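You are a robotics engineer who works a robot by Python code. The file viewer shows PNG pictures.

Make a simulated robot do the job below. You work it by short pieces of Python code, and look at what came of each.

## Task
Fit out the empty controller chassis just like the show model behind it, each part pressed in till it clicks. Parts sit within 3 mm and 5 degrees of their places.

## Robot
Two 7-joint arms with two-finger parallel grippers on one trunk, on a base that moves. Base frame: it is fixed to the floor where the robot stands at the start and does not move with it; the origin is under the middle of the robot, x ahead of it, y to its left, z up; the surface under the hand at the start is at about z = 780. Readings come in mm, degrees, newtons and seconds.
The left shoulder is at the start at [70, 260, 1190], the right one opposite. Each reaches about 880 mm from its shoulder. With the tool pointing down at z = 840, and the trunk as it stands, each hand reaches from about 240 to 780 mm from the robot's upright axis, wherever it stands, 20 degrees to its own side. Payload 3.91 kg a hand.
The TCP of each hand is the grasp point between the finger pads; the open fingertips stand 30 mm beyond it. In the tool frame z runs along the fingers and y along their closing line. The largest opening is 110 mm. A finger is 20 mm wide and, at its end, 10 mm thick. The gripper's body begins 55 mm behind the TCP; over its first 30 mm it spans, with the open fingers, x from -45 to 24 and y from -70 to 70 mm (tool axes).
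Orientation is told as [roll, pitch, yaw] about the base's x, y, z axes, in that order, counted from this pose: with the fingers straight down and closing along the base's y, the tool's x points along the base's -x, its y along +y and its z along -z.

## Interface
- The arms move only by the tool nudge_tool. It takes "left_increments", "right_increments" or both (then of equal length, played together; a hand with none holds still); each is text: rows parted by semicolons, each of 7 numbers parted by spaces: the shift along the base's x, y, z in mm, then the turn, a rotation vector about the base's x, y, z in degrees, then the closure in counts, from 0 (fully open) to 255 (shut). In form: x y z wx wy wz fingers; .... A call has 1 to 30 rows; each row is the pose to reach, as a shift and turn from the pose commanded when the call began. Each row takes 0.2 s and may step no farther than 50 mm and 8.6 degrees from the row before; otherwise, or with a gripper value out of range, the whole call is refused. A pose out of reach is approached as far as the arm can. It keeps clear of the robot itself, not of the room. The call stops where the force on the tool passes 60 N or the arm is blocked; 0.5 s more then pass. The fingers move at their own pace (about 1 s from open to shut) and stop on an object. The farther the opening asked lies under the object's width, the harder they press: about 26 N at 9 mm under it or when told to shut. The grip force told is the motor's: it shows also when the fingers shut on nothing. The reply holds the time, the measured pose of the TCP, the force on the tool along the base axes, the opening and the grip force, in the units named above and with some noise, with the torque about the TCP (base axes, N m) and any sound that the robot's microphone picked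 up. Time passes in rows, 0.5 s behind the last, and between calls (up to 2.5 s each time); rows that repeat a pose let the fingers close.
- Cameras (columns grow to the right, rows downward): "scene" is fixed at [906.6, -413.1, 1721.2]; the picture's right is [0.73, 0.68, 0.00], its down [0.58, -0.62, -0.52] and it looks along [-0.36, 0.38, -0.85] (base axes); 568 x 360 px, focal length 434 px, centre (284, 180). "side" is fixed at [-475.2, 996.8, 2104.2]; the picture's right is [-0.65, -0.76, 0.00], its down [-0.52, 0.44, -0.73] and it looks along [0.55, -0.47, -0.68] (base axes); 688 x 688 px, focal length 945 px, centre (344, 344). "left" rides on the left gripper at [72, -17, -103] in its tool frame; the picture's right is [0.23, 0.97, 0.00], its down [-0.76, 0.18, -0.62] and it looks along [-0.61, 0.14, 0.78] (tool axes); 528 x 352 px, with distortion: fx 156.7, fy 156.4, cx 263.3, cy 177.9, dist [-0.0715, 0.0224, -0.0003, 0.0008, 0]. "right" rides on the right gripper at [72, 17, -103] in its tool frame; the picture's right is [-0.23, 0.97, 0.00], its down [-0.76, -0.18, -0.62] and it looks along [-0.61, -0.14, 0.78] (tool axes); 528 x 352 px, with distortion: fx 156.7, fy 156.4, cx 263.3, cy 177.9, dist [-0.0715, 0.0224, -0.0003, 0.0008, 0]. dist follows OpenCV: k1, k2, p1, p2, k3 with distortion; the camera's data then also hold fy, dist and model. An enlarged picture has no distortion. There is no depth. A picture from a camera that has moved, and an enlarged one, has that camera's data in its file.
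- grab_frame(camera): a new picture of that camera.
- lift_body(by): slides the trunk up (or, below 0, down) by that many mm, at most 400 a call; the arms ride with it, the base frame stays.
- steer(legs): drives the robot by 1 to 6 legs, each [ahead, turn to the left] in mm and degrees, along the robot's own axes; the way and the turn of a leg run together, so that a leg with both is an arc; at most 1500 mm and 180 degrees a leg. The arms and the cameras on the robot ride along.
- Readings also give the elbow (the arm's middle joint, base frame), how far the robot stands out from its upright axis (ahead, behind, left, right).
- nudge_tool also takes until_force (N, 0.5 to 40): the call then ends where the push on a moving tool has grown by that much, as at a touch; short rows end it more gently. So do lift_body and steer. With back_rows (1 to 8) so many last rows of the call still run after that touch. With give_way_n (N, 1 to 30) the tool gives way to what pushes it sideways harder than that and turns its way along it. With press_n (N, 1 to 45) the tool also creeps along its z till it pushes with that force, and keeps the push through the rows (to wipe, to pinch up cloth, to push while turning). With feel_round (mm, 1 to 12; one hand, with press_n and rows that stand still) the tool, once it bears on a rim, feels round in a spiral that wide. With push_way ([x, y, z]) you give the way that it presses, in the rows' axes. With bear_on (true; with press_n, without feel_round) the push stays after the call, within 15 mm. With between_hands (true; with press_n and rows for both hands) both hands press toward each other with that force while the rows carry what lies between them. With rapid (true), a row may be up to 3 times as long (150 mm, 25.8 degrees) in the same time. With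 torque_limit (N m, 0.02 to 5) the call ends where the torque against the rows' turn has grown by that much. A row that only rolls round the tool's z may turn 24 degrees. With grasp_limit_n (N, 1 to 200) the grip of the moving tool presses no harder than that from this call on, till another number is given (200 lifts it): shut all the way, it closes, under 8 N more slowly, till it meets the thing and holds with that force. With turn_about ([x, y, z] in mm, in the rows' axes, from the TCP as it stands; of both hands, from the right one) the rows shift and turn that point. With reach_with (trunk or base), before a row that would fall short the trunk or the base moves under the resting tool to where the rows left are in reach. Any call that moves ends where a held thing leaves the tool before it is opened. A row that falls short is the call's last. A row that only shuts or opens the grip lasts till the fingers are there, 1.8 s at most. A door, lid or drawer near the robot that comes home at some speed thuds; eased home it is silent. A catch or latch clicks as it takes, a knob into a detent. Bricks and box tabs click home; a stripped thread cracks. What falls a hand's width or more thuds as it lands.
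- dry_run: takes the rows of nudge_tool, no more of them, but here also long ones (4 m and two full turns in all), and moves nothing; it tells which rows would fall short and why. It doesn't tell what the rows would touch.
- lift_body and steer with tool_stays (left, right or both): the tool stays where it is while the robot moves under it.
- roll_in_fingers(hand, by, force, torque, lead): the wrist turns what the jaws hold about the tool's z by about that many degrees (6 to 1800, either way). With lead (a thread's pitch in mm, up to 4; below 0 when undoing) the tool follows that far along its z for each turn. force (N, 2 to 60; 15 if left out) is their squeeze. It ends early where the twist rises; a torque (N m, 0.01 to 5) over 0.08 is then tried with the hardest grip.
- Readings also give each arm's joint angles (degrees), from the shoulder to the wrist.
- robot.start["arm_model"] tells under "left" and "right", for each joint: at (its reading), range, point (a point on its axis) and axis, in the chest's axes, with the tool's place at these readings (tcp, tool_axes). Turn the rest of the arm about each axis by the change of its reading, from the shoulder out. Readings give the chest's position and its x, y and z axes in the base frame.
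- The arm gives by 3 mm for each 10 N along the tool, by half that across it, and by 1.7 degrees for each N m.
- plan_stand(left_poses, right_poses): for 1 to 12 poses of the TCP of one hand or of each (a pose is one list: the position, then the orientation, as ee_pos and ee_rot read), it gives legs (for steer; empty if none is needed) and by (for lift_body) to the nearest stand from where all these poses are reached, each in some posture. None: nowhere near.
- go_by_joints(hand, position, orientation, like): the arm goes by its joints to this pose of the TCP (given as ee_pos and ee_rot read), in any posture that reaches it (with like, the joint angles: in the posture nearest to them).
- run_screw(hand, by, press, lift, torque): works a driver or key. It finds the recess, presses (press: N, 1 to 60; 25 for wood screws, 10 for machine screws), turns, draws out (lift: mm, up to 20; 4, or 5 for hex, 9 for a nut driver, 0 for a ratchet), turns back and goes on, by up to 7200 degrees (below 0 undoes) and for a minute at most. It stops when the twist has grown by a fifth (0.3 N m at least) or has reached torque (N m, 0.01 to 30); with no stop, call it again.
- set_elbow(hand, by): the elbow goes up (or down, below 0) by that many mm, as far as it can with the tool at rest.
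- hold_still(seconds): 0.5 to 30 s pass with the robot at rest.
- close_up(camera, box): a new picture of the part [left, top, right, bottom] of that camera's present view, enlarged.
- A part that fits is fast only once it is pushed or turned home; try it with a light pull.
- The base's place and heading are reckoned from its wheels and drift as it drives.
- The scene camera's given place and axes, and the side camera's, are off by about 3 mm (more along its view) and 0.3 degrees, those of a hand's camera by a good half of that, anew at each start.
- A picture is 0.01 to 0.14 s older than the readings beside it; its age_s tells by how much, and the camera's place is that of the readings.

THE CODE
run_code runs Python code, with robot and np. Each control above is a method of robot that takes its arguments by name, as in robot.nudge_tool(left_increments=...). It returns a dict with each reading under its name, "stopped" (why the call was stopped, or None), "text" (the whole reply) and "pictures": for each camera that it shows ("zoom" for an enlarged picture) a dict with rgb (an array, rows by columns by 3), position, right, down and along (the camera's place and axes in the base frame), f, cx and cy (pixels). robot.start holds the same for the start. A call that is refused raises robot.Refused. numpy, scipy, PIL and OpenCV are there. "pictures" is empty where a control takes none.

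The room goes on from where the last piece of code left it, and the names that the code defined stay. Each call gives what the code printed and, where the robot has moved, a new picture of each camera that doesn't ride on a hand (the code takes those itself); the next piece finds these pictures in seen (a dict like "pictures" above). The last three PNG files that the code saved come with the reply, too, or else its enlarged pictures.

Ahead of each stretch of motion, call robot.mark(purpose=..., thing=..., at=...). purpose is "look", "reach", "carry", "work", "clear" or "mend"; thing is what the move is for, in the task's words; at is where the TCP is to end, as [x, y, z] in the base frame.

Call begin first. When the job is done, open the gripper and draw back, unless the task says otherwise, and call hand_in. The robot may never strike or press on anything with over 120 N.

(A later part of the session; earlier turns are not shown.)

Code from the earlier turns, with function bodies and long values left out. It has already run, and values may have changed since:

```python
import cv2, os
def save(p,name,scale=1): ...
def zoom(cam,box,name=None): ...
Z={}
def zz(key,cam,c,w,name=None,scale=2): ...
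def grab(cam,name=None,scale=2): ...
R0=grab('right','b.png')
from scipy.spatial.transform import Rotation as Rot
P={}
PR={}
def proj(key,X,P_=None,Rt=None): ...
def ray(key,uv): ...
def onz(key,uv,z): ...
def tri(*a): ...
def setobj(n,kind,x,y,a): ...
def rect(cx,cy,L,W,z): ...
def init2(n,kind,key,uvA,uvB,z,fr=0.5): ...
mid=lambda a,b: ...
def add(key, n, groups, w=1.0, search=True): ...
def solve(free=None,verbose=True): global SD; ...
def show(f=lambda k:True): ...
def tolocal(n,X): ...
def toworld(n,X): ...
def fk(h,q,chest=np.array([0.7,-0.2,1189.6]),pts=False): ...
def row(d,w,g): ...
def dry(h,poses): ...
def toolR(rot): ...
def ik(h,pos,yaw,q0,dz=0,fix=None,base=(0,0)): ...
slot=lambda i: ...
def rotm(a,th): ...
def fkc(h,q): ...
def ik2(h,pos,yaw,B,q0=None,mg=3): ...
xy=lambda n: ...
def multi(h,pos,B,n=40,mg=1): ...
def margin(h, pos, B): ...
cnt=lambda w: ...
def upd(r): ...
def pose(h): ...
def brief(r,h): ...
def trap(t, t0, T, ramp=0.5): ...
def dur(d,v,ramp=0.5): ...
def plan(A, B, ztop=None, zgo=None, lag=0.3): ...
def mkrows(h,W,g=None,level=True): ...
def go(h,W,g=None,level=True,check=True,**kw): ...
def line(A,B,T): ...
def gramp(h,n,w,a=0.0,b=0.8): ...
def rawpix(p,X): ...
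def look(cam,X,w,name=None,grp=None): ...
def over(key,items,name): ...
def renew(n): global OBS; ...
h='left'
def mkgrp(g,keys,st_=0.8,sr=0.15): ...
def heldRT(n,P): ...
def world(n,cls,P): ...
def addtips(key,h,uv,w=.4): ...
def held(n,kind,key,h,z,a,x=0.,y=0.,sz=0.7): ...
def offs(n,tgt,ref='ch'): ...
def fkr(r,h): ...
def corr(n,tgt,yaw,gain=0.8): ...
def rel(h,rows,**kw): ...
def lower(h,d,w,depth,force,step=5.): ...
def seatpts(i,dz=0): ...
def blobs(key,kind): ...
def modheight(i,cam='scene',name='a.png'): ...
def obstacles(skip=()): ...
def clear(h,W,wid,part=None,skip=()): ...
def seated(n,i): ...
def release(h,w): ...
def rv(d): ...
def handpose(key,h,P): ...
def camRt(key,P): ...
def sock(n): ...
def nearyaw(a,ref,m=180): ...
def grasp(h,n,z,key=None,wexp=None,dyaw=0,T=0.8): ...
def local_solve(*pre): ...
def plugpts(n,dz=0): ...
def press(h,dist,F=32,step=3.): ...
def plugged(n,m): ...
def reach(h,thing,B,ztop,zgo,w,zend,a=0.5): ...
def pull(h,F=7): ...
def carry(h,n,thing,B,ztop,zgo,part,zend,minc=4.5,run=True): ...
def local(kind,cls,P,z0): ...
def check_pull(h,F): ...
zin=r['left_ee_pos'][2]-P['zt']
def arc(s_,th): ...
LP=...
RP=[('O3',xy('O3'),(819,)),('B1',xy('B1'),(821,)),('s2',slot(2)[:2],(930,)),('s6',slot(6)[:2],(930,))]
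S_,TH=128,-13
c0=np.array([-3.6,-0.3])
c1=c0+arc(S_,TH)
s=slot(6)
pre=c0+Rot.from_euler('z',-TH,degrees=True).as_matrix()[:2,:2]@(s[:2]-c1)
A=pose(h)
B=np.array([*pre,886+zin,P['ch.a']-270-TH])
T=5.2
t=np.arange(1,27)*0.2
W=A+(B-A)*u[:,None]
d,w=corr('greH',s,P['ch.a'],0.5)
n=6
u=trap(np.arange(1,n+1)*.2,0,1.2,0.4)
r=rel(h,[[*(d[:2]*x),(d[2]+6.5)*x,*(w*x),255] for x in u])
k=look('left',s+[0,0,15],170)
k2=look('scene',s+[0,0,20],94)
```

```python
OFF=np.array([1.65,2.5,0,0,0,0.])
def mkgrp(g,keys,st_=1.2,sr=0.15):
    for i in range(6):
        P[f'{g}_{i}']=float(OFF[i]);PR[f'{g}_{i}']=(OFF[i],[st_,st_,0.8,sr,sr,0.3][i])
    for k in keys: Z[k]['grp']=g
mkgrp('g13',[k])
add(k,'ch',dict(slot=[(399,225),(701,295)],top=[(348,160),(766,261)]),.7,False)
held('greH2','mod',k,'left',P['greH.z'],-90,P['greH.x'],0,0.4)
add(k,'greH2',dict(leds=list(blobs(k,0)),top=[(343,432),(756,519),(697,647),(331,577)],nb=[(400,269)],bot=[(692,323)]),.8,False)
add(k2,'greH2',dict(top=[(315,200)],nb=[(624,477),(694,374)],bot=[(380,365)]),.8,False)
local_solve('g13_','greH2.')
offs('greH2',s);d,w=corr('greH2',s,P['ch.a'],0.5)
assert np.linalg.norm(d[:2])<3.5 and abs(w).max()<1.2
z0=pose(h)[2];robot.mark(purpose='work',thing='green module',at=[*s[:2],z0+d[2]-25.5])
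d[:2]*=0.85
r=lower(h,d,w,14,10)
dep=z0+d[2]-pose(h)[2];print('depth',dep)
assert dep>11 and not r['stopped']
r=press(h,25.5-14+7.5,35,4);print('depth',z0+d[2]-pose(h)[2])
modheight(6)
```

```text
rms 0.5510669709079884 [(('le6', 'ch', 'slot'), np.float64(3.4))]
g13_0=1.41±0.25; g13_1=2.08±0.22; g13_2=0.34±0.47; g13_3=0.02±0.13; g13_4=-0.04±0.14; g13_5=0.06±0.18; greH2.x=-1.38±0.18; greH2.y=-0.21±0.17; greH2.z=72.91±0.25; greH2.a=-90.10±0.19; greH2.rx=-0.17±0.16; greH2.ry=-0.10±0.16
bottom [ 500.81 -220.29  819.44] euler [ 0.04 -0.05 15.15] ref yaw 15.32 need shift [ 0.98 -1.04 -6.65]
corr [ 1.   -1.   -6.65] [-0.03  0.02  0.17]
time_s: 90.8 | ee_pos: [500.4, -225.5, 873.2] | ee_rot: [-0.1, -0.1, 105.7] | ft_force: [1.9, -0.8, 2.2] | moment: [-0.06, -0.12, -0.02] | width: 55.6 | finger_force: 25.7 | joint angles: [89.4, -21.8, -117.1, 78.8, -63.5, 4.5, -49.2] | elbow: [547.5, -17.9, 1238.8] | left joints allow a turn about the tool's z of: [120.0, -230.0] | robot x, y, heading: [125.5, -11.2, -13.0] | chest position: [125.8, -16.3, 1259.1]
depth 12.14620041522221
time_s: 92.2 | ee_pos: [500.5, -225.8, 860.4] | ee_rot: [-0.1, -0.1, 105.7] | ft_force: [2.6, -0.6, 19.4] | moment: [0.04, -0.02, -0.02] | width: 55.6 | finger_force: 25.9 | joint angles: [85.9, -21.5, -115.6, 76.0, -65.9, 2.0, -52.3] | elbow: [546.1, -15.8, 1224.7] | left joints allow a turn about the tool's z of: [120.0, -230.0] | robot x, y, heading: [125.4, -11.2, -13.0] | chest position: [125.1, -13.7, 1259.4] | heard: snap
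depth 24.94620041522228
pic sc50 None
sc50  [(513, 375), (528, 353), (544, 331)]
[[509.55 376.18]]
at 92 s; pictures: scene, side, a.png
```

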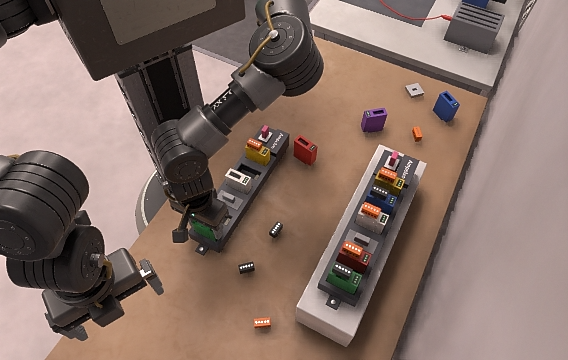

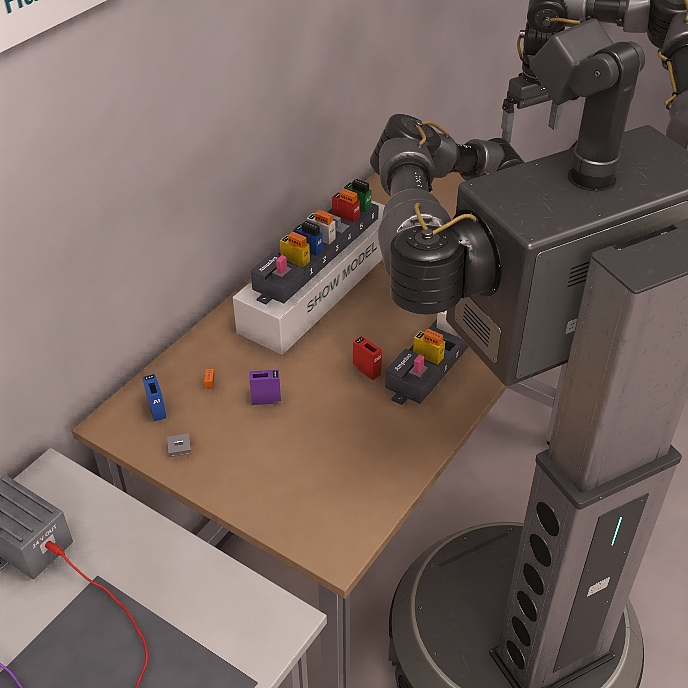

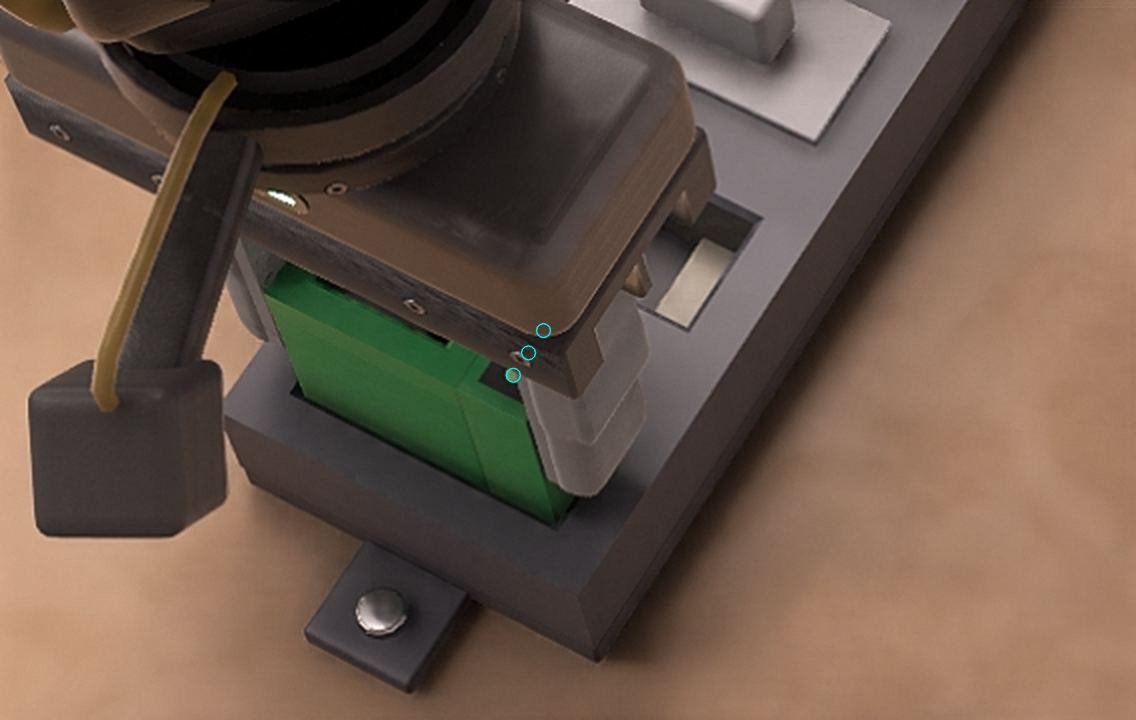

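```python
OFF[:2]=(1.5,2.2)
def rd(B): return np.array(B,float)-OFF[[0,1,2,5]]
check_pull(h,5)
seated('gre',6)
robot.mark(purpose='clear',thing='green module',at=[*slot(6)[:2],905])
r=release(h,66);assert 'heard' not in r
r=reach(h,'red module',rd((*xy('red'),890,P['red.a']-180)),906,892,42,855,0.35)
k=look('left',(*xy('red'),847),130);mkgrp('g14',[k]);over(k,[('red','top'),('red','leds')],'a.png');print(blobs(k,0))
modheight(6,name='b.png')
```

```text
time_s: 93.0 | ee_pos: [500.6, -225.8, 860.4] | ee_rot: [0.0, -0.1, 105.7] | ft_force: [0.8, -1.3, -4.1] | moment: [-0.09, -0.1, -0.01] | width: 55.6 | finger_force: 25.9 | joint angles: [86.0, -21.3, -115.4, 76.6, -66.0, 1.7, -51.9] | elbow: [548.8, -17.6, 1221.1] | left joints allow a turn about the tool's z of: [120.0, -230.0] | robot x, y, heading: [125.3, -11.2, -13.0] | chest position: [125.0, -15.9, 1259.6]
rose by 0.0
time_s: 94.5 | ee_pos: [500.6, -226.0, 860.4] | ee_rot: [0.0, -0.1, 105.7] | ft_force: [-1.0, 0.3, -0.5] | mean force: [0.24, -0.88, -0.85] | moment: [-0.01, 0.0, 0.0] | width: 65.4 | finger_force: 0.1 | joint angles: [85.9, -21.4, -115.4, 76.4, -65.9, 1.8, -52.1] | elbow: [548.1, -16.4, 1223.2] | left joints allow a turn about the tool's z of: [120.0, -230.0] | robot x, y, heading: [125.3, -11.2, -13.0] | chest position: [124.5, -15.5, 1259.9]
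rows 16 clearances {'chassis': (17.6, 0.0), 'whi': (21.0, 9.25), 'red': (14.7, 16.0), 'gre': (2.6, 2.0)}
time_s: 97.9 | ee_pos: [512.0, 96.1, 893.0] | ee_rot: [0.4, -0.2, -176.6] | ft_force: [0.2, 0.3, 0.1] | moment: [-0.01, -0.01, 0.02] | width: 41.6 | finger_force: 0.2 | joint angles: [90.3, 26.4, -119.4, 132.8, -67.0, -19.2, 29.1] | elbow: [628.7, 281.5, 1248.4] | left joints allow a turn about the tool's z of: [200.0, -140.0] | robot x, y, heading: [125.3, -11.2, -13.0] | chest position: [126.2, -13.7, 1263.8]
pic le51 None
le51 ('red', 'top') [(474, 143), (672, 189), (395, 536), (557, 567)]
le51 ('red', 'leds') [(601, 234), (560, 225), (519, 215)]
[[539.87 206.54]
 [580.82 216.  ]
 [621.44 225.52]]
pic sc52 None
sc52  [(513, 375), (528, 353), (544, 331)]
no leds
at 98 s; pictures: scene, side, a.png, b.png
```

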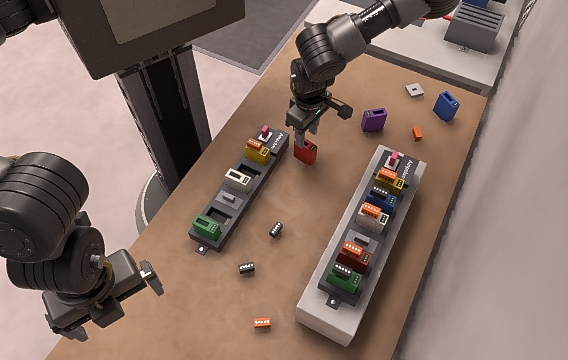

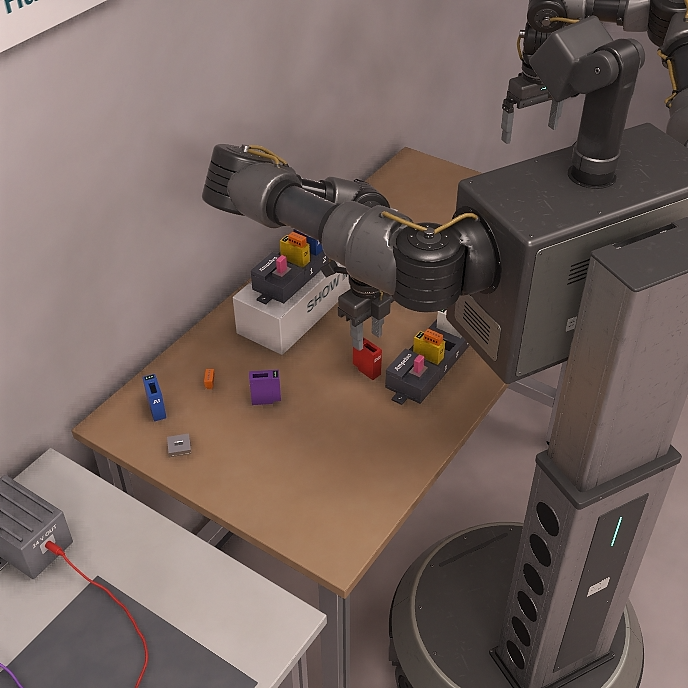

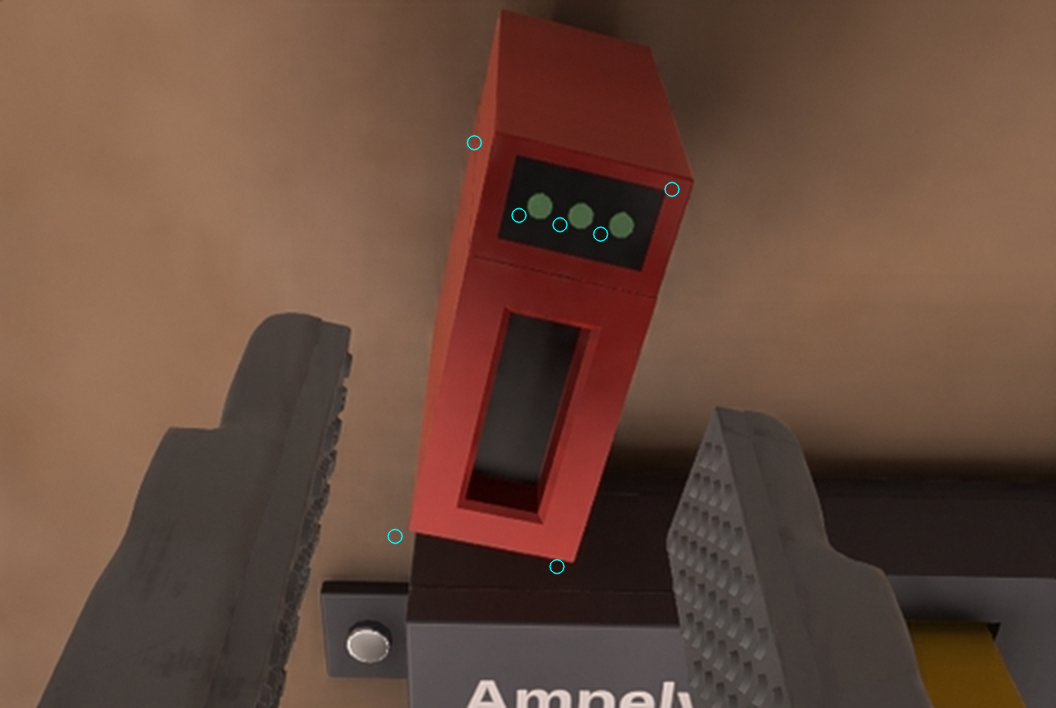

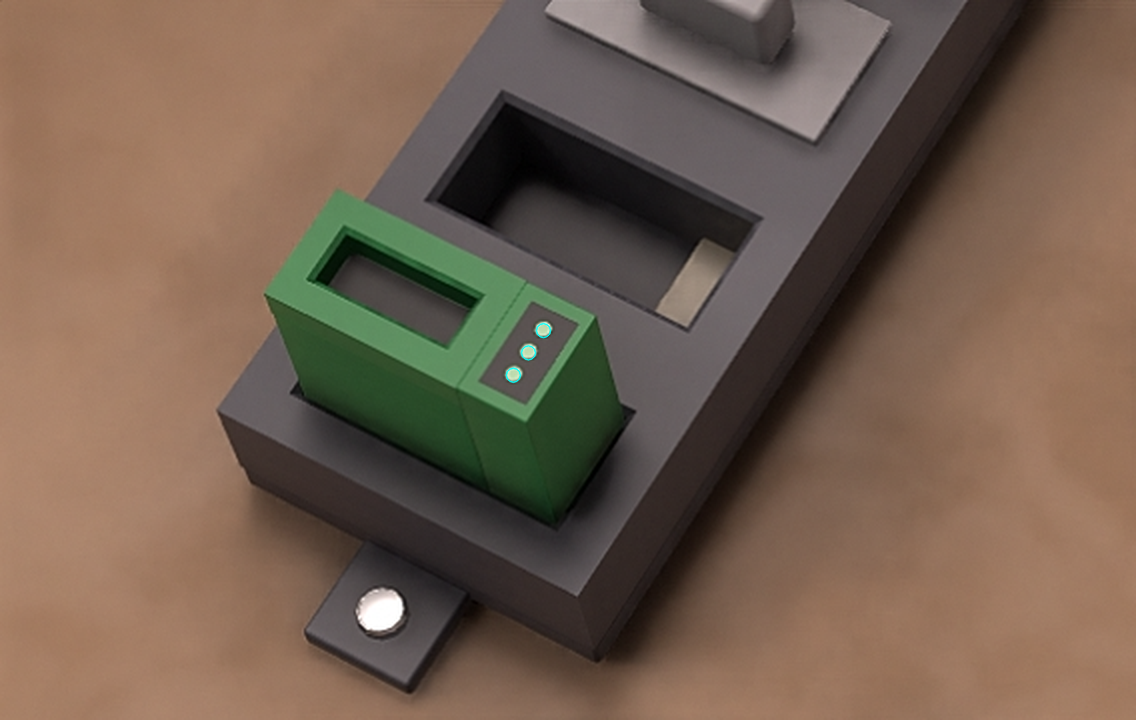

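```python
add('sc52','gre',dict(leds=[(543.5,329.5),(528.5,351.5),(513.5,374.5)],top=[(339,189),(264,294),(525,423),(596,315)]),1,False)
add(k,'red',dict(leds=list(blobs(k,0)),top=[(496,133),(694,180),(574,563),(411,531)],nb=[(502,10),(650,47)]),.8,False)
local_solve('g14_','gre.')
r=grasp(h,'red',855,k,23.8);zin=r['left_ee_pos'][2]-P['zt']
s=slot(5)
r=carry(h,'red','red module',rd((*s[:2],s[2]+zin+7,P['ch.a']-180)),868+zin,875,(56,24,zin),s[2]+zin-25.5,6)
k=look('left',s+[0,0,15],170);mkgrp('g15',[k]);over(k,[('ch','slot'),('gre','leds')],'a.png')
k2=look('scene',s+[0,0,25],94);over(k2,[('ch','slot')],'b.png')
print(blobs(k,0),blobs(k2,0))
```

```text
rms 0.5531007176403863 [(('le6', 'ch', 'slot'), np.float64(3.4))]
gre.x=501.70±0.33; gre.y=-221.41±0.18; gre.a=15.84±0.22; gre.z=787.18±0.68; g14_0=-0.36±0.18; g14_1=4.12±0.14; g14_2=-0.51±0.40; g14_3=0.07±0.12; g14_4=0.02±0.11; g14_5=0.06±0.15
time_s: 99.6 | ee_pos: [514.0, 95.3, 855.9] | ee_rot: [-0.2, 0.1, -176.7] | ft_force: [0.3, 0.1, -0.3] | moment: [0.02, 0.0, 0.01] | width: 23.4 | finger_force: 26.8 | joint angles: [86.3, 25.4, -121.4, 127.9, -65.0, -22.4, 25.2] | elbow: [629.3, 276.3, 1218.7] | left joints allow a turn about the tool's z of: [200.0, -140.0] | robot x, y, heading: [125.3, -11.2, -13.0] | chest position: [126.5, -15.5, 1258.8]
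lag 0.3 rows 13 clearances {'chassis': (7.0, 13.0), 'head': (17.9, 3.25), 'yel': (13.0, 5.75), 'whi': (12.7, 8.25), 'gre': (15.3, 13.0), 'O1': (16.9, 6.0), 'bla': (17.2, 13.0)}

time_s: 102.7 | ee_pos: [487.7, -180.6, 895.4] | ee_rot: [0.0, 0.2, -164.8] | ft_force: [-0.6, -0.4, -1.9] | moment: [-0.01, 0.03, 0.0] | width: 23.4 | finger_force: 26.0 | joint angles: [90.8, -14.8, -112.5, 93.4, -67.3, -0.6, 46.5] | elbow: [573.1, 18.6, 1253.6] | left joints allow a turn about the tool's z of: [230.0, -130.0] | robot x, y, heading: [125.3, -11.2, -13.0] | chest position: [126.5, -15.8, 1259.2]
pic le53 None
le53 ('ch', 'slot') [(130, 84), (5, 372), (142, 400), (241, 112), (397, 151), (233, 418), (362, 444), (500, 177), (644, 213), (447, 462), (567, 486), (740, 236), (873, 270), (648, 503), (761, 526)]
le53 ('gre', 'leds') [(872, 395), (843, 388), (813, 382)]
pic sc54 None
sc54 ('ch', 'slot') [(954, 58), (886, 163), (630, 42), (837, 236), (766, 345), (580, 113), (507, 219), (715, 421), (640, 535), (455, 293), (378, 404), (588, 615), (323, 481), (243, 596)]
[[814.73 389.54]
 [843.98 395.75]
 [872.35 402.35]
 [538.08 426.63]
 [576.63 434.49]
 [614.38 443.02]] [[603.96 251.62]
 [588.56 273.7 ]
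 [574.08 295.54]
 [495.   533.  ]
 [480.29 555.06]
 [465.53 577.47]]
at 103 s; pictures: scene, side, a.png, b.png
```

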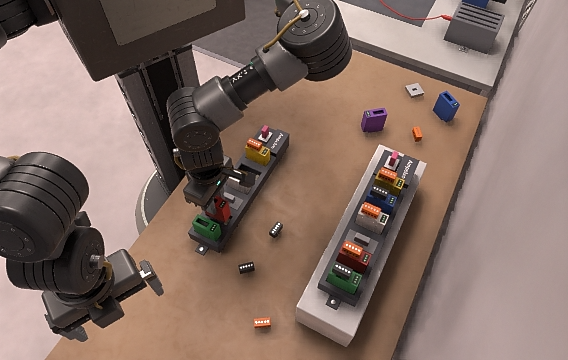

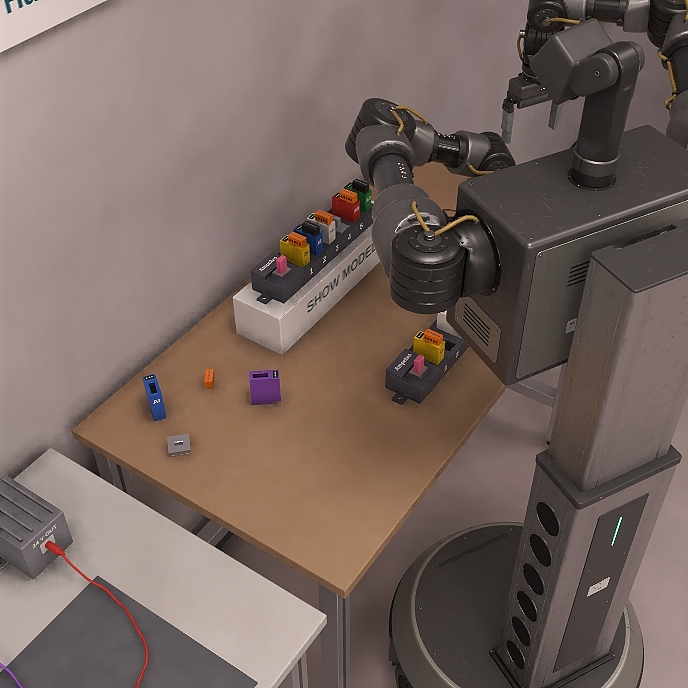

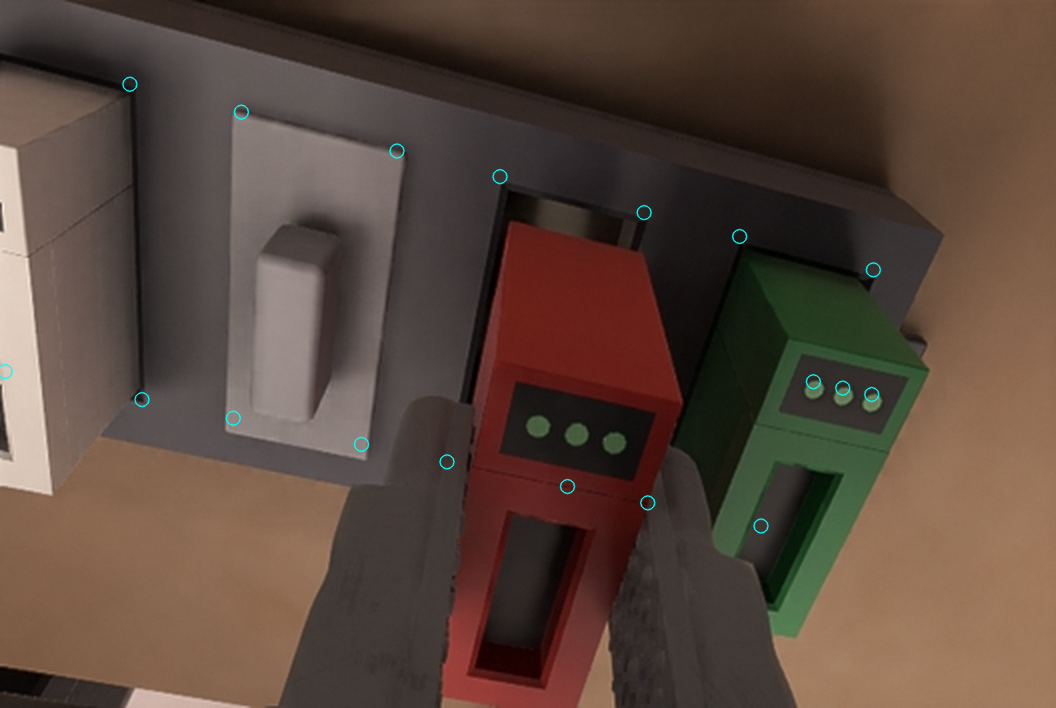

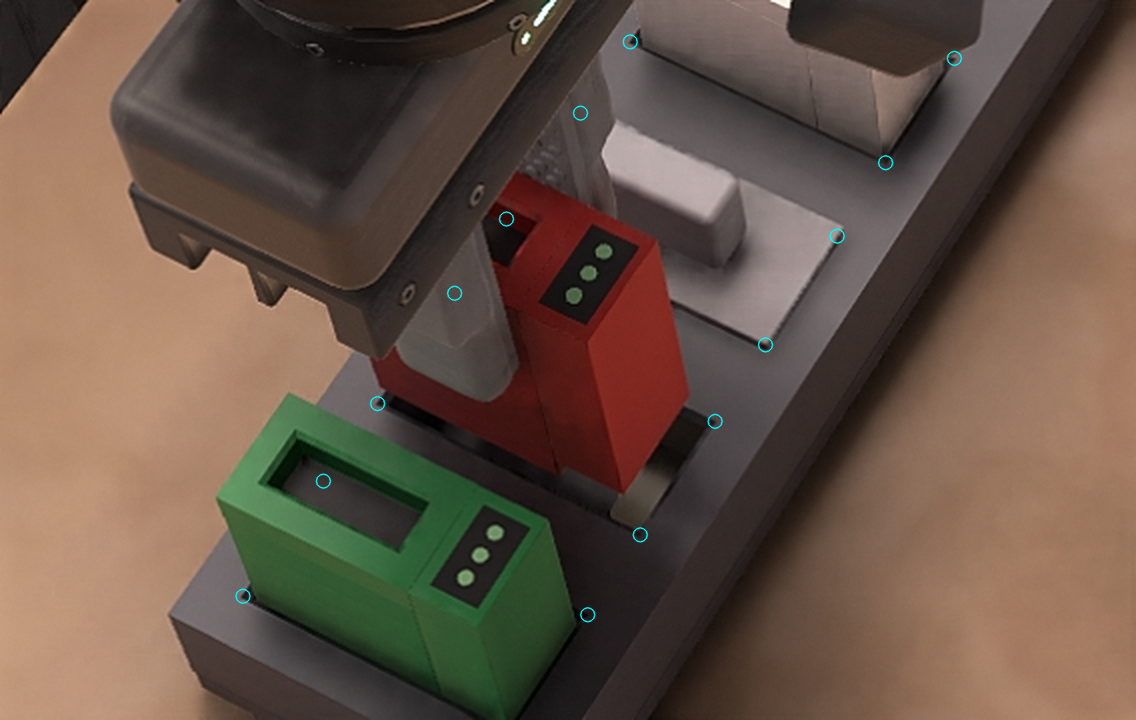

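```python
b=blobs(k,0);b2=blobs(k2,0)
add(k,'gre',dict(leds=list(b[:3]),top=[(789,338),(929,369),(796,638)]),.8,False)
add(k2,'gre',dict(leds=list(b2[3:])),1,False)
add(k,'ch',dict(slot=[(133,91),(502,184),(645,219),(741,243),(874,277)],top=[(943,236)]),.5,False)
held('redH','mod',k,'left',zin,180)
add(k,'redH',dict(leds=list(b[3:]),top=[(494,361),(682,402)],nb=[(511,221),(643,253)]),.8,False)
add(k2,'redH',dict(leds=list(b2[:3]),top=[(656,241),(587,343)],nb=[(622,493),(690,397)],bot=[(381,388)]),.8,False)
local_solve('g15_','redH.','gre.')
offs('redH',s);d,w=corr('redH',s,P['ch.a'],0.5)
assert np.linalg.norm(d[:2])<3.5 and abs(w).max()<1.2
z0=pose(h)[2];robot.mark(purpose='work',thing='red module',at=[*s[:2],z0+d[2]-25.5])
d[:2]*=0.85
r=lower(h,d,w,14,10)
dep=z0+d[2]-pose(h)[2];print('depth',dep)
assert dep>11 and not r['stopped']
r=press(h,25.5-14+7.5,35,4);print('depth',z0+d[2]-pose(h)[2])
modheight(5)
```

```text
rms 0.5488083546178065 [(('le6', 'ch', 'slot'), np.float64(3.4))]
gre.x=501.69±0.15; gre.y=-221.37±0.10; gre.a=15.88±0.18; gre.z=787.20±0.32; g15_0=2.30±0.19; g15_1=2.98±0.21; g15_2=-0.26±0.38; g15_3=-0.02±0.12; g15_4=-0.04±0.11; g15_5=0.11±0.12; redH.x=-1.13±0.19; redH.y=0.14±0.18; redH.z=75.64±0.44; redH.a=180.09±0.26; redH.rx=-0.13±0.14; redH.ry=-0.05±0.14
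bottom [ 489.26 -178.01  819.5 ] euler [-0.16 -0.29 15.39] ref yaw 15.32 need shift [ 0.37  1.09 -6.71]
corr [ 0.58  1.04 -6.71] [ 0.04  0.16 -0.07]
time_s: 104.4 | ee_pos: [489.3, -179.0, 876.5] | ee_rot: [0.0, 0.2, -164.8] | ft_force: [-0.2, 0.9, 1.0] | moment: [0.06, -0.01, 0.0] | width: 23.4 | finger_force: 25.8 | joint angles: [88.7, -15.1, -114.2, 91.6, -66.3, -2.0, 45.1] | elbow: [573.7, 17.9, 1238.7] | left joints allow a turn about the tool's z of: [220.0, -130.0] | robot x, y, heading: [125.3, -11.2, -13.0] | chest position: [126.2, -15.6, 1259.2]
depth 12.185374370315003
time_s: 105.8 | ee_pos: [490.0, -179.3, 863.2] | ee_rot: [-0.1, 0.0, -164.7] | ft_force: [1.1, -0.6, 18.3] | moment: [0.11, -0.15, -0.02] | width: 23.4 | finger_force: 26.2 | joint angles: [87.0, -15.3, -115.4, 89.7, -65.4, -2.7, 43.7] | elbow: [570.9, 16.4, 1227.9] | left joints allow a turn about the tool's z of: [220.0, -130.0] | robot x, y, heading: [125.3, -11.2, -13.0] | chest position: [125.6, -14.3, 1260.4] | heard: snap
depth 25.485374370314958
pic sc55 None
sc55  [(516, 375), (531, 353), (545, 332)]
[[545.   332.92]
 [530.4  353.98]
 [516.11 375.22]]
above seat by -0.3 across px [-0.45  0.11]
at 106 s; pictures: scene, side, a.png
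```

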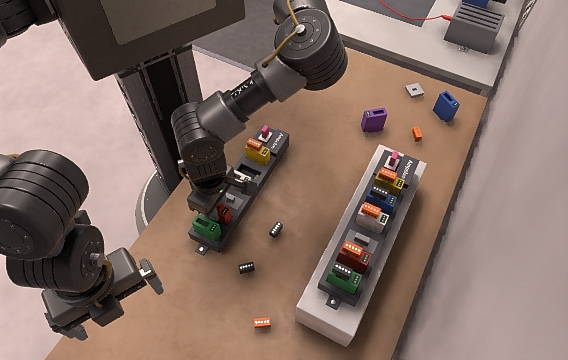

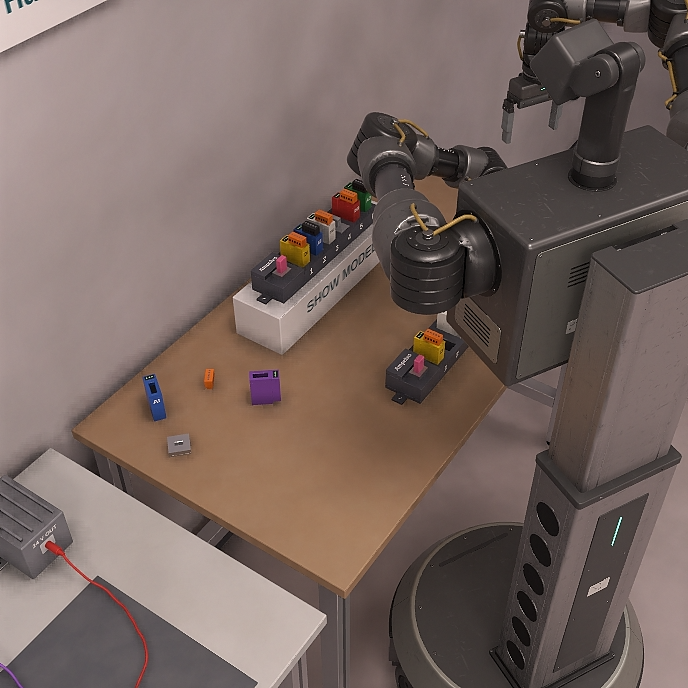

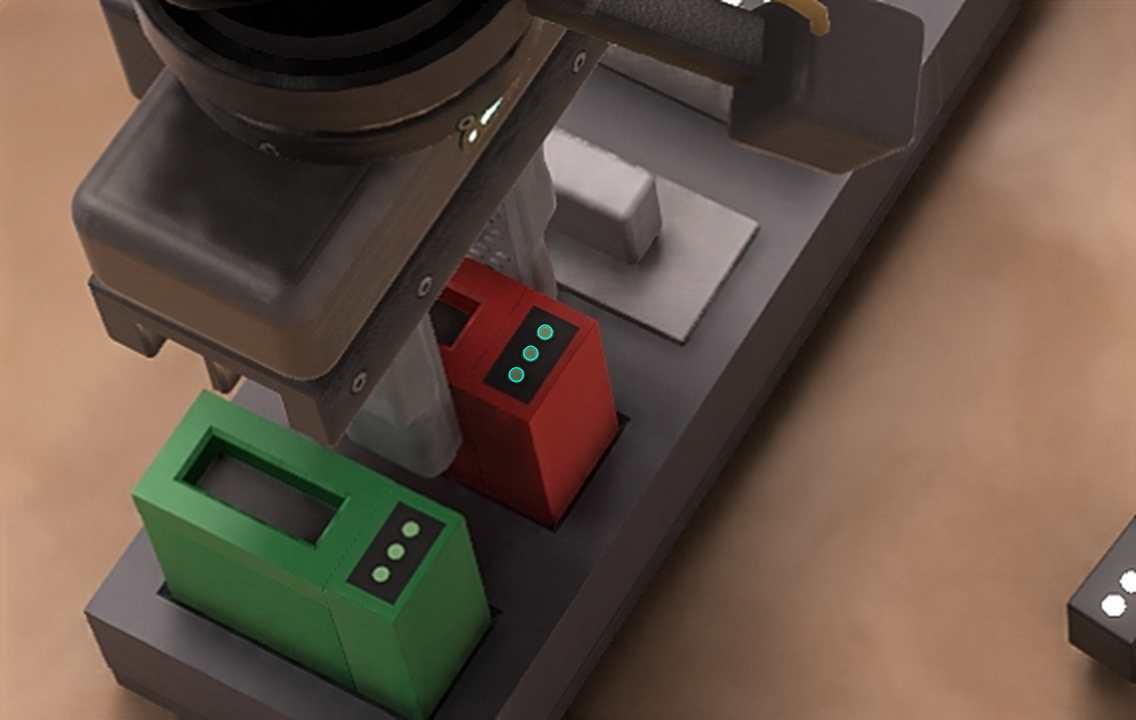

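```python
check_pull(h,5)
seated('red',5)
add('sc55','red',dict(leds=[(545,332.9),(530.4,354),(516.1,375.2)]),1,False)
nrm=np.array([np.cos(np.radians(15.3)),np.sin(np.radians(15.3)),0])
X=onz('lf2',(912,347),779.5);print('far corner',X,X@nrm,'blue',np.array([*xy('blu'),0])@nrm)
def rawray(p,uv):
    K=np.array([[p['f'],0,p['cx']],[0,p['fy'],p['cy']],[0,0,1]]);x=cv2.undistortPoints(np.array([[uv]],float),K,p['dist'])[0,0]
    return np.array(p['position']),x[0]*p['right']+x[1]*p['down']+p['along']
for uv in[(2,173),(70,192),(138,212)]:
    t,dd=rawray(R0,uv);X=t+dd*(0-t[2])/dd[2];print('floor',X,X@nrm)
k_=look('side',(690,560,700),300,'a.png')
k_=look('scene',(760,470,780),160,'b.png')
X=onz('D0',(580*1.5,162*1.5),0);print('room corner',X,X@nrm)
```

```text
time_s: 106.9 | ee_pos: [490.0, -179.3, 863.3] | ee_rot: [-0.2, 0.0, -164.7] | ft_force: [1.7, -0.7, -8.9] | moment: [-0.06, -0.18, 0.01] | width: 23.4 | finger_force: 26.1 | joint angles: [87.0, -15.2, -115.2, 90.3, -65.6, -3.0, 44.1] | elbow: [574.6, 16.1, 1225.6] | left joints allow a turn about the tool's z of: [220.0, -130.0] | robot x, y, heading: [125.4, -11.2, -13.0] | chest position: [125.3, -16.6, 1259.1]
rose by 0.09999999999990905
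far corner [756.99 619.75 779.5 ] 893.6905634617061 blue 795.6588085897022
floor [  777.03 -2815.82     0.  ] 6.470670404034537
floor [ 1096.82 -2530.14     0.  ] 390.3067576949439
floor [ 1537.31 -2041.8      0.  ] 944.0457430166683
pic si56 a.png
pic sc57 b.png
room corner [ 1429.66 -1894.23     0.  ] 879.1509645385134
at 107 s; pictures: scene, side, a.png, b.png
```

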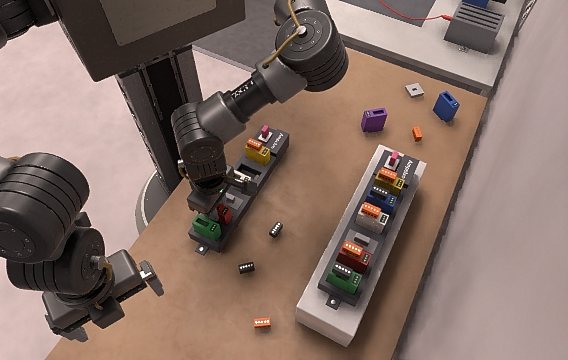

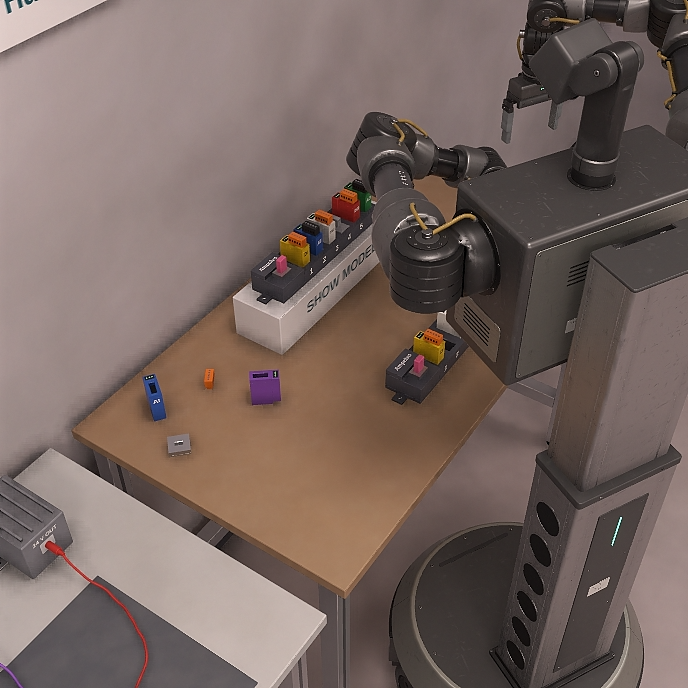

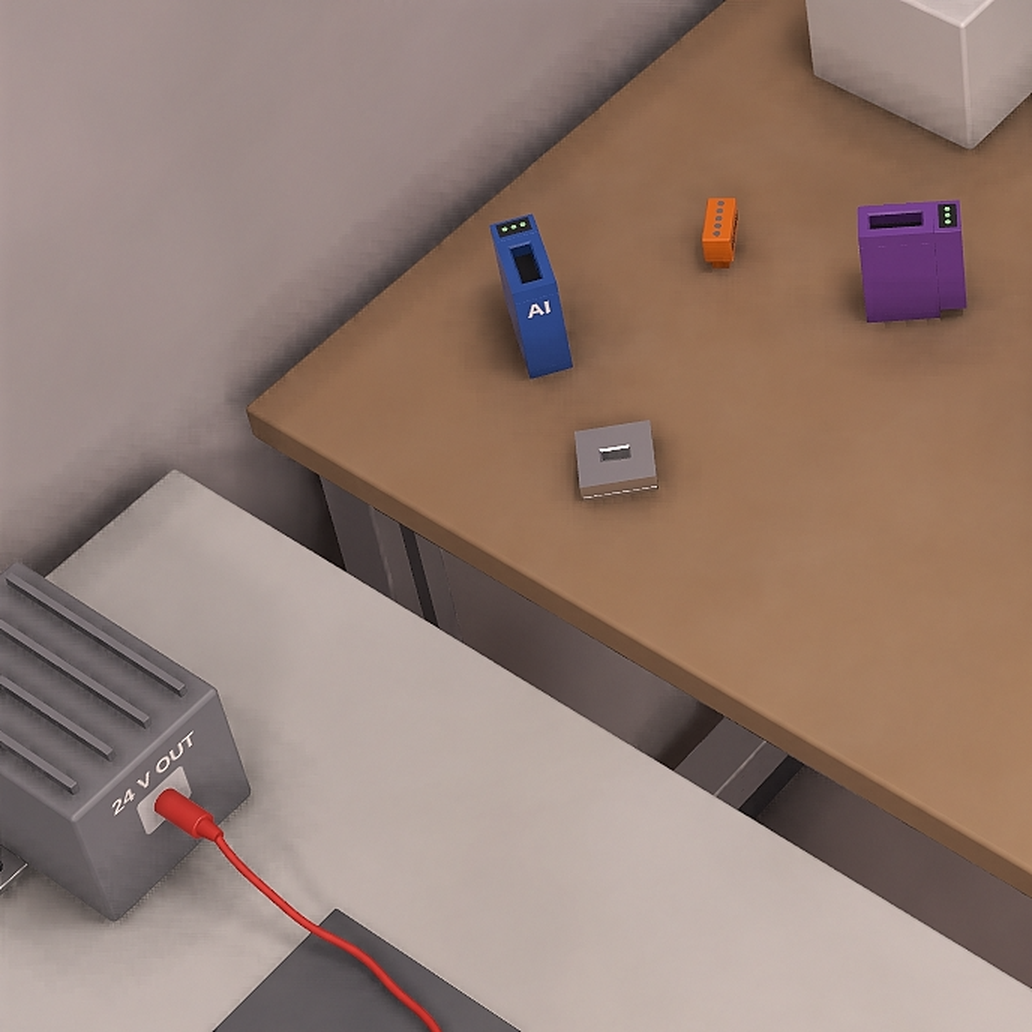

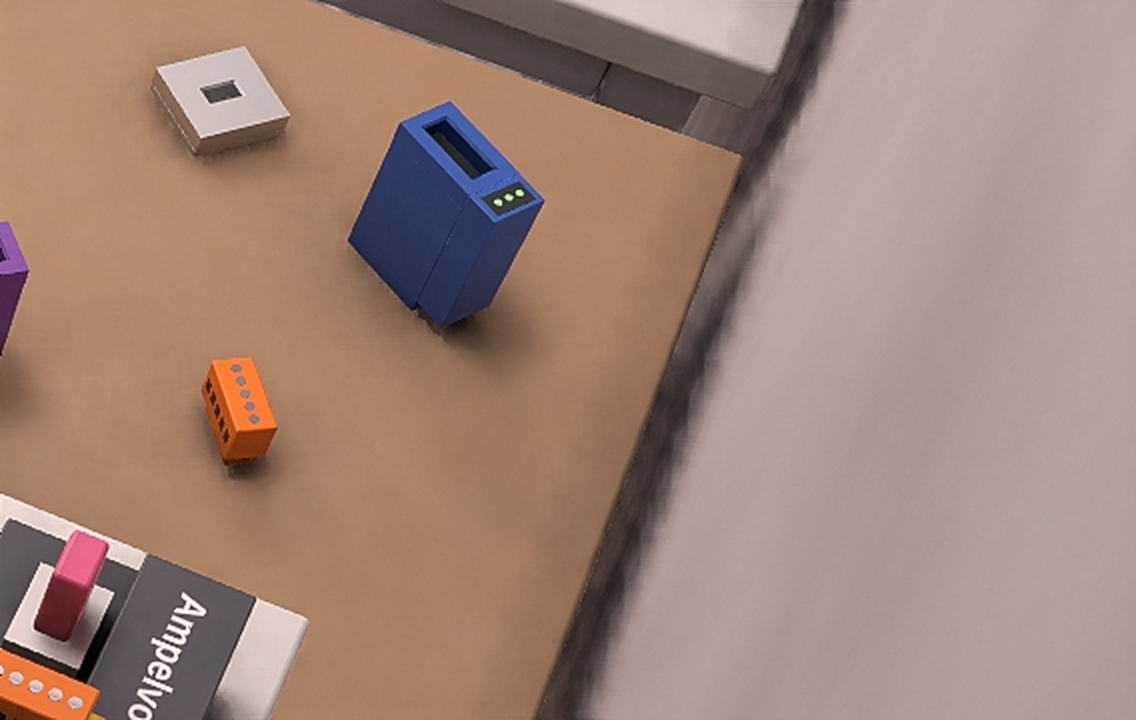

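```python
_obs0=obstacles
def obstacles(skip=()):
    return _obs0(skip)+[('wall',(nrm*(894+100))[:2],15.3,200,4000,3000)]
def clear(h,W,wid,part=None,skip=()):
    W=np.r_[[pose(h)],W];wid=np.broadcast_to(wid,(len(W)-1,));wid=np.r_[wid[0],wid];res={};OB=obstacles(skip)
    sg=-1 if h=='left' else 1
    for u in np.arange(0,len(W)-1+1e-6,0.25):
        p=np.array([np.interp(u,np.arange(len(W)),W[:,j]) for j in range(4)]);w_=np.interp(u,np.arange(len(W)),wid)/2
        X=[(x,s*(w_+y),z) for x in(-10,0,10) for s in(1,-1) for y,z in((0,-30),(10.5,-30),(15,-5))]
        X+=[(x,y,55) for x in(-24,10,45) for y in np.linspace(-70,70,8)]+[(x,y*sg,88) for y in(-10,20,48) for x in(-60,-112)]
        if part: X+=[(x*part[0]/2,y*part[1]/2,-part[2]) for x in(-1,-.5,0,.5,1) for y in(-1,-.5,0,.5,1)]
        X=np.array(X)@Rot.from_euler('z',p[3],degrees=True).as_matrix().T+p[:3]+OFF[:3]
        for n,c,a,L,Wd,zt in OB:
            q=(X-[*c,0])@Rot.from_euler('z',a,degrees=True).as_matrix()
            D=np.c_[abs(q[:,0])-L/2,abs(q[:,1])-Wd/2,q[:,2]-zt];dd=(np.linalg.norm(np.maximum(D,0),axis=1)+np.minimum(D.max(1),0)).min()
            if dd<res.get(n,(1e9,))[0]: res[n]=(round(float(dd),1),float(u))
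    print('rows',len(W)-1,'clearances',{n:v for n,v in res.items() if v[0]<(45 if n in('wall','model','plinth') else 25)});return min(v[0] for v in res.values())
robot.mark(purpose='clear',thing='red module',at=[*slot(5)[:2],905])
r=release(h,31);assert 'heard' not in r
OFF[:2]=(0.5,3.0)
r=reach(h,'blue module',rd((*xy('blu'),890,P['blu.a']-90)),908,892,74,853,0.3)
k=look('left',(*xy('blu'),840),150);mkgrp('g16',[k],2.0);over(k,[('blu','top'),('blu','leds')],'a.png');print(blobs(k,0))
```

```text
time_s: 108.3 | ee_pos: [490.0, -179.3, 863.3] | ee_rot: [-0.1, -0.1, -164.7] | ft_force: [0.4, 0.9, 0.2] | mean force: [0.78, -0.56, -0.88] | moment: [-0.04, 0.01, 0.01] | width: 30.5 | finger_force: 0.0 | joint angles: [87.0, -15.1, -115.2, 90.2, -65.5, -3.0, 43.9] | elbow: [570.4, 19.7, 1228.2] | left joints allow a turn about the tool's z of: [220.0, -130.0] | robot x, y, heading: [125.3, -11.2, -13.0] | chest position: [126.1, -16.9, 1258.7]
rows 23 clearances {'chassis': (20.5, 0.0), 'blu': (15.8, 23.0), 'whi': (23.0, 5.25), 'red': (3.1, 0.0), 'gre': (5.2, 0.0), 'bla': (14.2, 0.75), 'plinth': (8.1, 13.5), 'model': (10.7, 13.25), 'wall': (26.4, 22.0)}
time_s: 113.6 | ee_pos: [694.5, 471.4, 891.7] | ee_rot: [0.1, 0.0, -109.2] | ft_force: [-0.3, -0.1, -0.8] | moment: [0.0, -0.03, 0.01] | width: 74.5 | finger_force: 0.0 | joint angles: [96.2, 69.3, -123.2, 82.4, -63.2, 5.7, 7.8] | elbow: [486.9, 517.5, 1258.0] | left joints allow a turn about the tool's z of: [180.0, -170.0] | robot x, y, heading: [125.3, -11.2, -13.0] | chest position: [126.1, -16.5, 1258.8]
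pic le58 None
le58 ('blu', 'top') [(721, 376), (670, 507), (347, 292), (326, 437)]
le58 ('blu', 'leds') [(643, 464), (652, 436), (663, 408)]
[[677.05 406.64]
 [666.58 435.07]
 [656.51 462.93]]
at 114 s; pictures: scene, side, a.png
```

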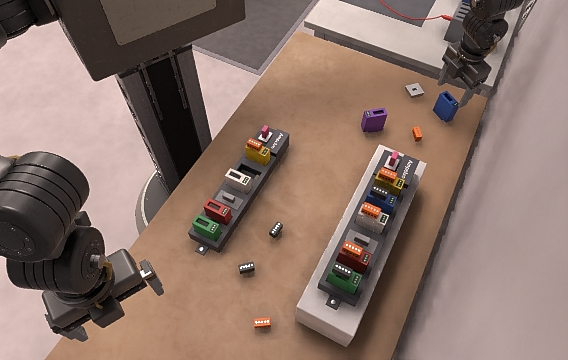

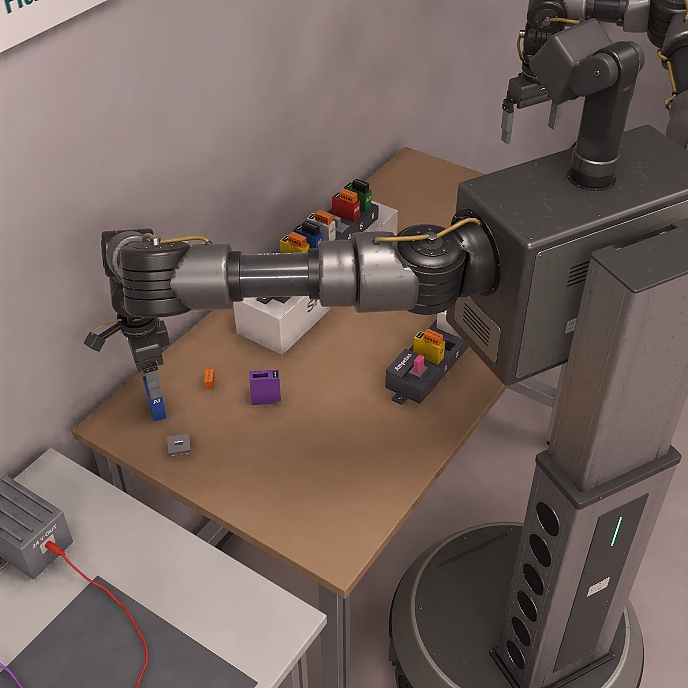

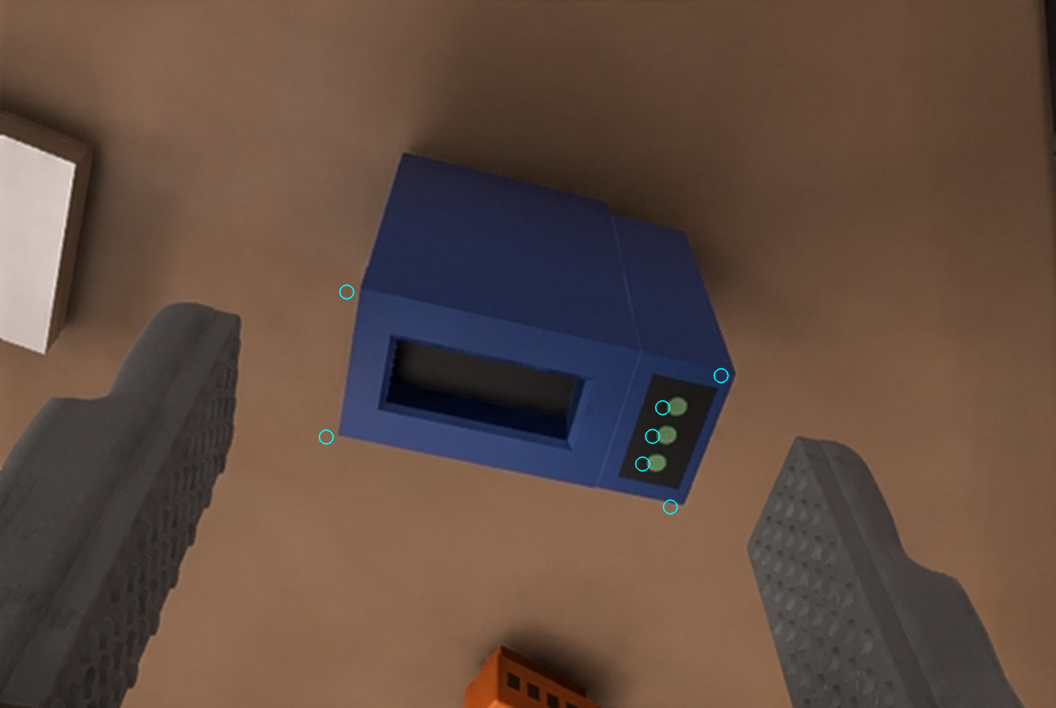

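```python
add(k,'blu',dict(leds=list(blobs(k,0)),top=[(361,290),(736,375),(684,506),(339,436)],bot=[(404,153)],nb=[(686,232)]),.8,False)
local_solve('g16_','blu.')
r=grasp(h,'blu',853,k,55.8,90);zin=r['left_ee_pos'][2]-P['zt']
s=slot(2);OFF[:2]=(1.0,3.0)
r=carry(h,'blu','blue module',rd((*s[:2],s[2]+zin+7,P['ch.a']-90)),888+zin,880,(24,56,zin),s[2]+zin-25.5,6.5)
k=look('left',s+[0,0,35],190);mkgrp('g17',[k]);over(k,[('ch','slot'),('yel','leds'),('O1','scr'),('ch','boss')],'a.png')
k2=look('scene',s+[0,0,30],94);over(k2,[('ch','slot')],'b.png')
print(blobs(k,0),blobs(k2,0))
```

```text
rms 0.5475301884532241 [(('le6', 'ch', 'slot'), np.float64(3.4))]
blu.x=695.76±0.08; blu.y=472.04±0.08; blu.a=-19.35±0.14; g16_0=-1.55±0.17; g16_1=2.89±0.26; g16_2=-0.22±0.39; g16_3=-0.00±0.12; g16_4=0.12±0.13; g16_5=0.01±0.19
time_s: 115.9 | ee_pos: [696.2, 468.0, 852.5] | ee_rot: [0.0, -0.1, -109.2] | ft_force: [-0.7, -0.6, 0.9] | moment: [0.0, 0.0, 0.01] | width: 55.7 | finger_force: 26.2 | joint angles: [89.7, 66.7, -123.0, 78.9, -57.3, 6.0, 8.0] | elbow: [498.9, 507.2, 1242.9] | left joints allow a turn about the tool's z of: [180.0, -170.0] | robot x, y, heading: [125.3, -11.2, -13.0] | chest position: [126.0, -16.5, 1258.8]
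lag 0.5 rows 22 clearances {'chassis': (7.0, 22.0), 'yel': (17.7, 19.25), 'whi': (18.3, 20.0), 'O1': (9.4, 17.5), 'wall': (25.5, 0.0)}

time_s: 120.6 | ee_pos: [452.6, -47.6, 893.5] | ee_rot: [-0.3, 0.0, -75.2] | ft_force: [-0.5, -0.5, -1.4] | moment: [0.0, -0.01, 0.02] | width: 55.4 | finger_force: 25.4 | joint angles: [89.4, -0.9, -113.9, 123.4, -69.6, -13.3, 150.0] | elbow: [614.6, 101.4, 1244.2] | left joints allow a turn about the tool's z of: [320.0, -20.0] | robot x, y, heading: [125.3, -11.2, -13.0] | chest position: [126.3, -16.8, 1259.2]
pic le59 None
le59 ('ch', 'slot') [(753, 42), (702, 193), (417, 123), (673, 280), (636, 390), (404, 219), (389, 338), (614, 456), (586, 539), (380, 409), (369, 499), (569, 590), (547, 656), (362, 554), (353, 624), (533, 696), (347, 667)]
le59 ('yel', 'leds') [(714, 200), (725, 166), (737, 132)]
le59 ('O1', 'scr') [(460, 130), (505, 140), (549, 151), (592, 162), (635, 172)]
le59 ('ch', 'boss') []
pic sc60 None
sc60 ('ch', 'slot') [(814, 278), (750, 375), (567, 169), (502, 263), (706, 442), (640, 543), (456, 329), (388, 426), (593, 613), (524, 717), (340, 495), (269, 596), (219, 668)]
[[744.33 123.67]
 [731.67 158.78]
 [719.82 192.15]
 [665.72 498.76]
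 [655.53 524.22]
 [645.16 548.45]
 [583.   579.47]
 [577.   597.  ]
 [571.   613.  ]] [[752.2  174.93]
 [740.41 193.  ]
 [609.47 269.82]
 [600.49 288.67]
 [520.54 517.17]
 [507.63 536.57]
 [494.2  556.2 ]]
at 121 s; pictures: scene, side, a.png, b.png
```

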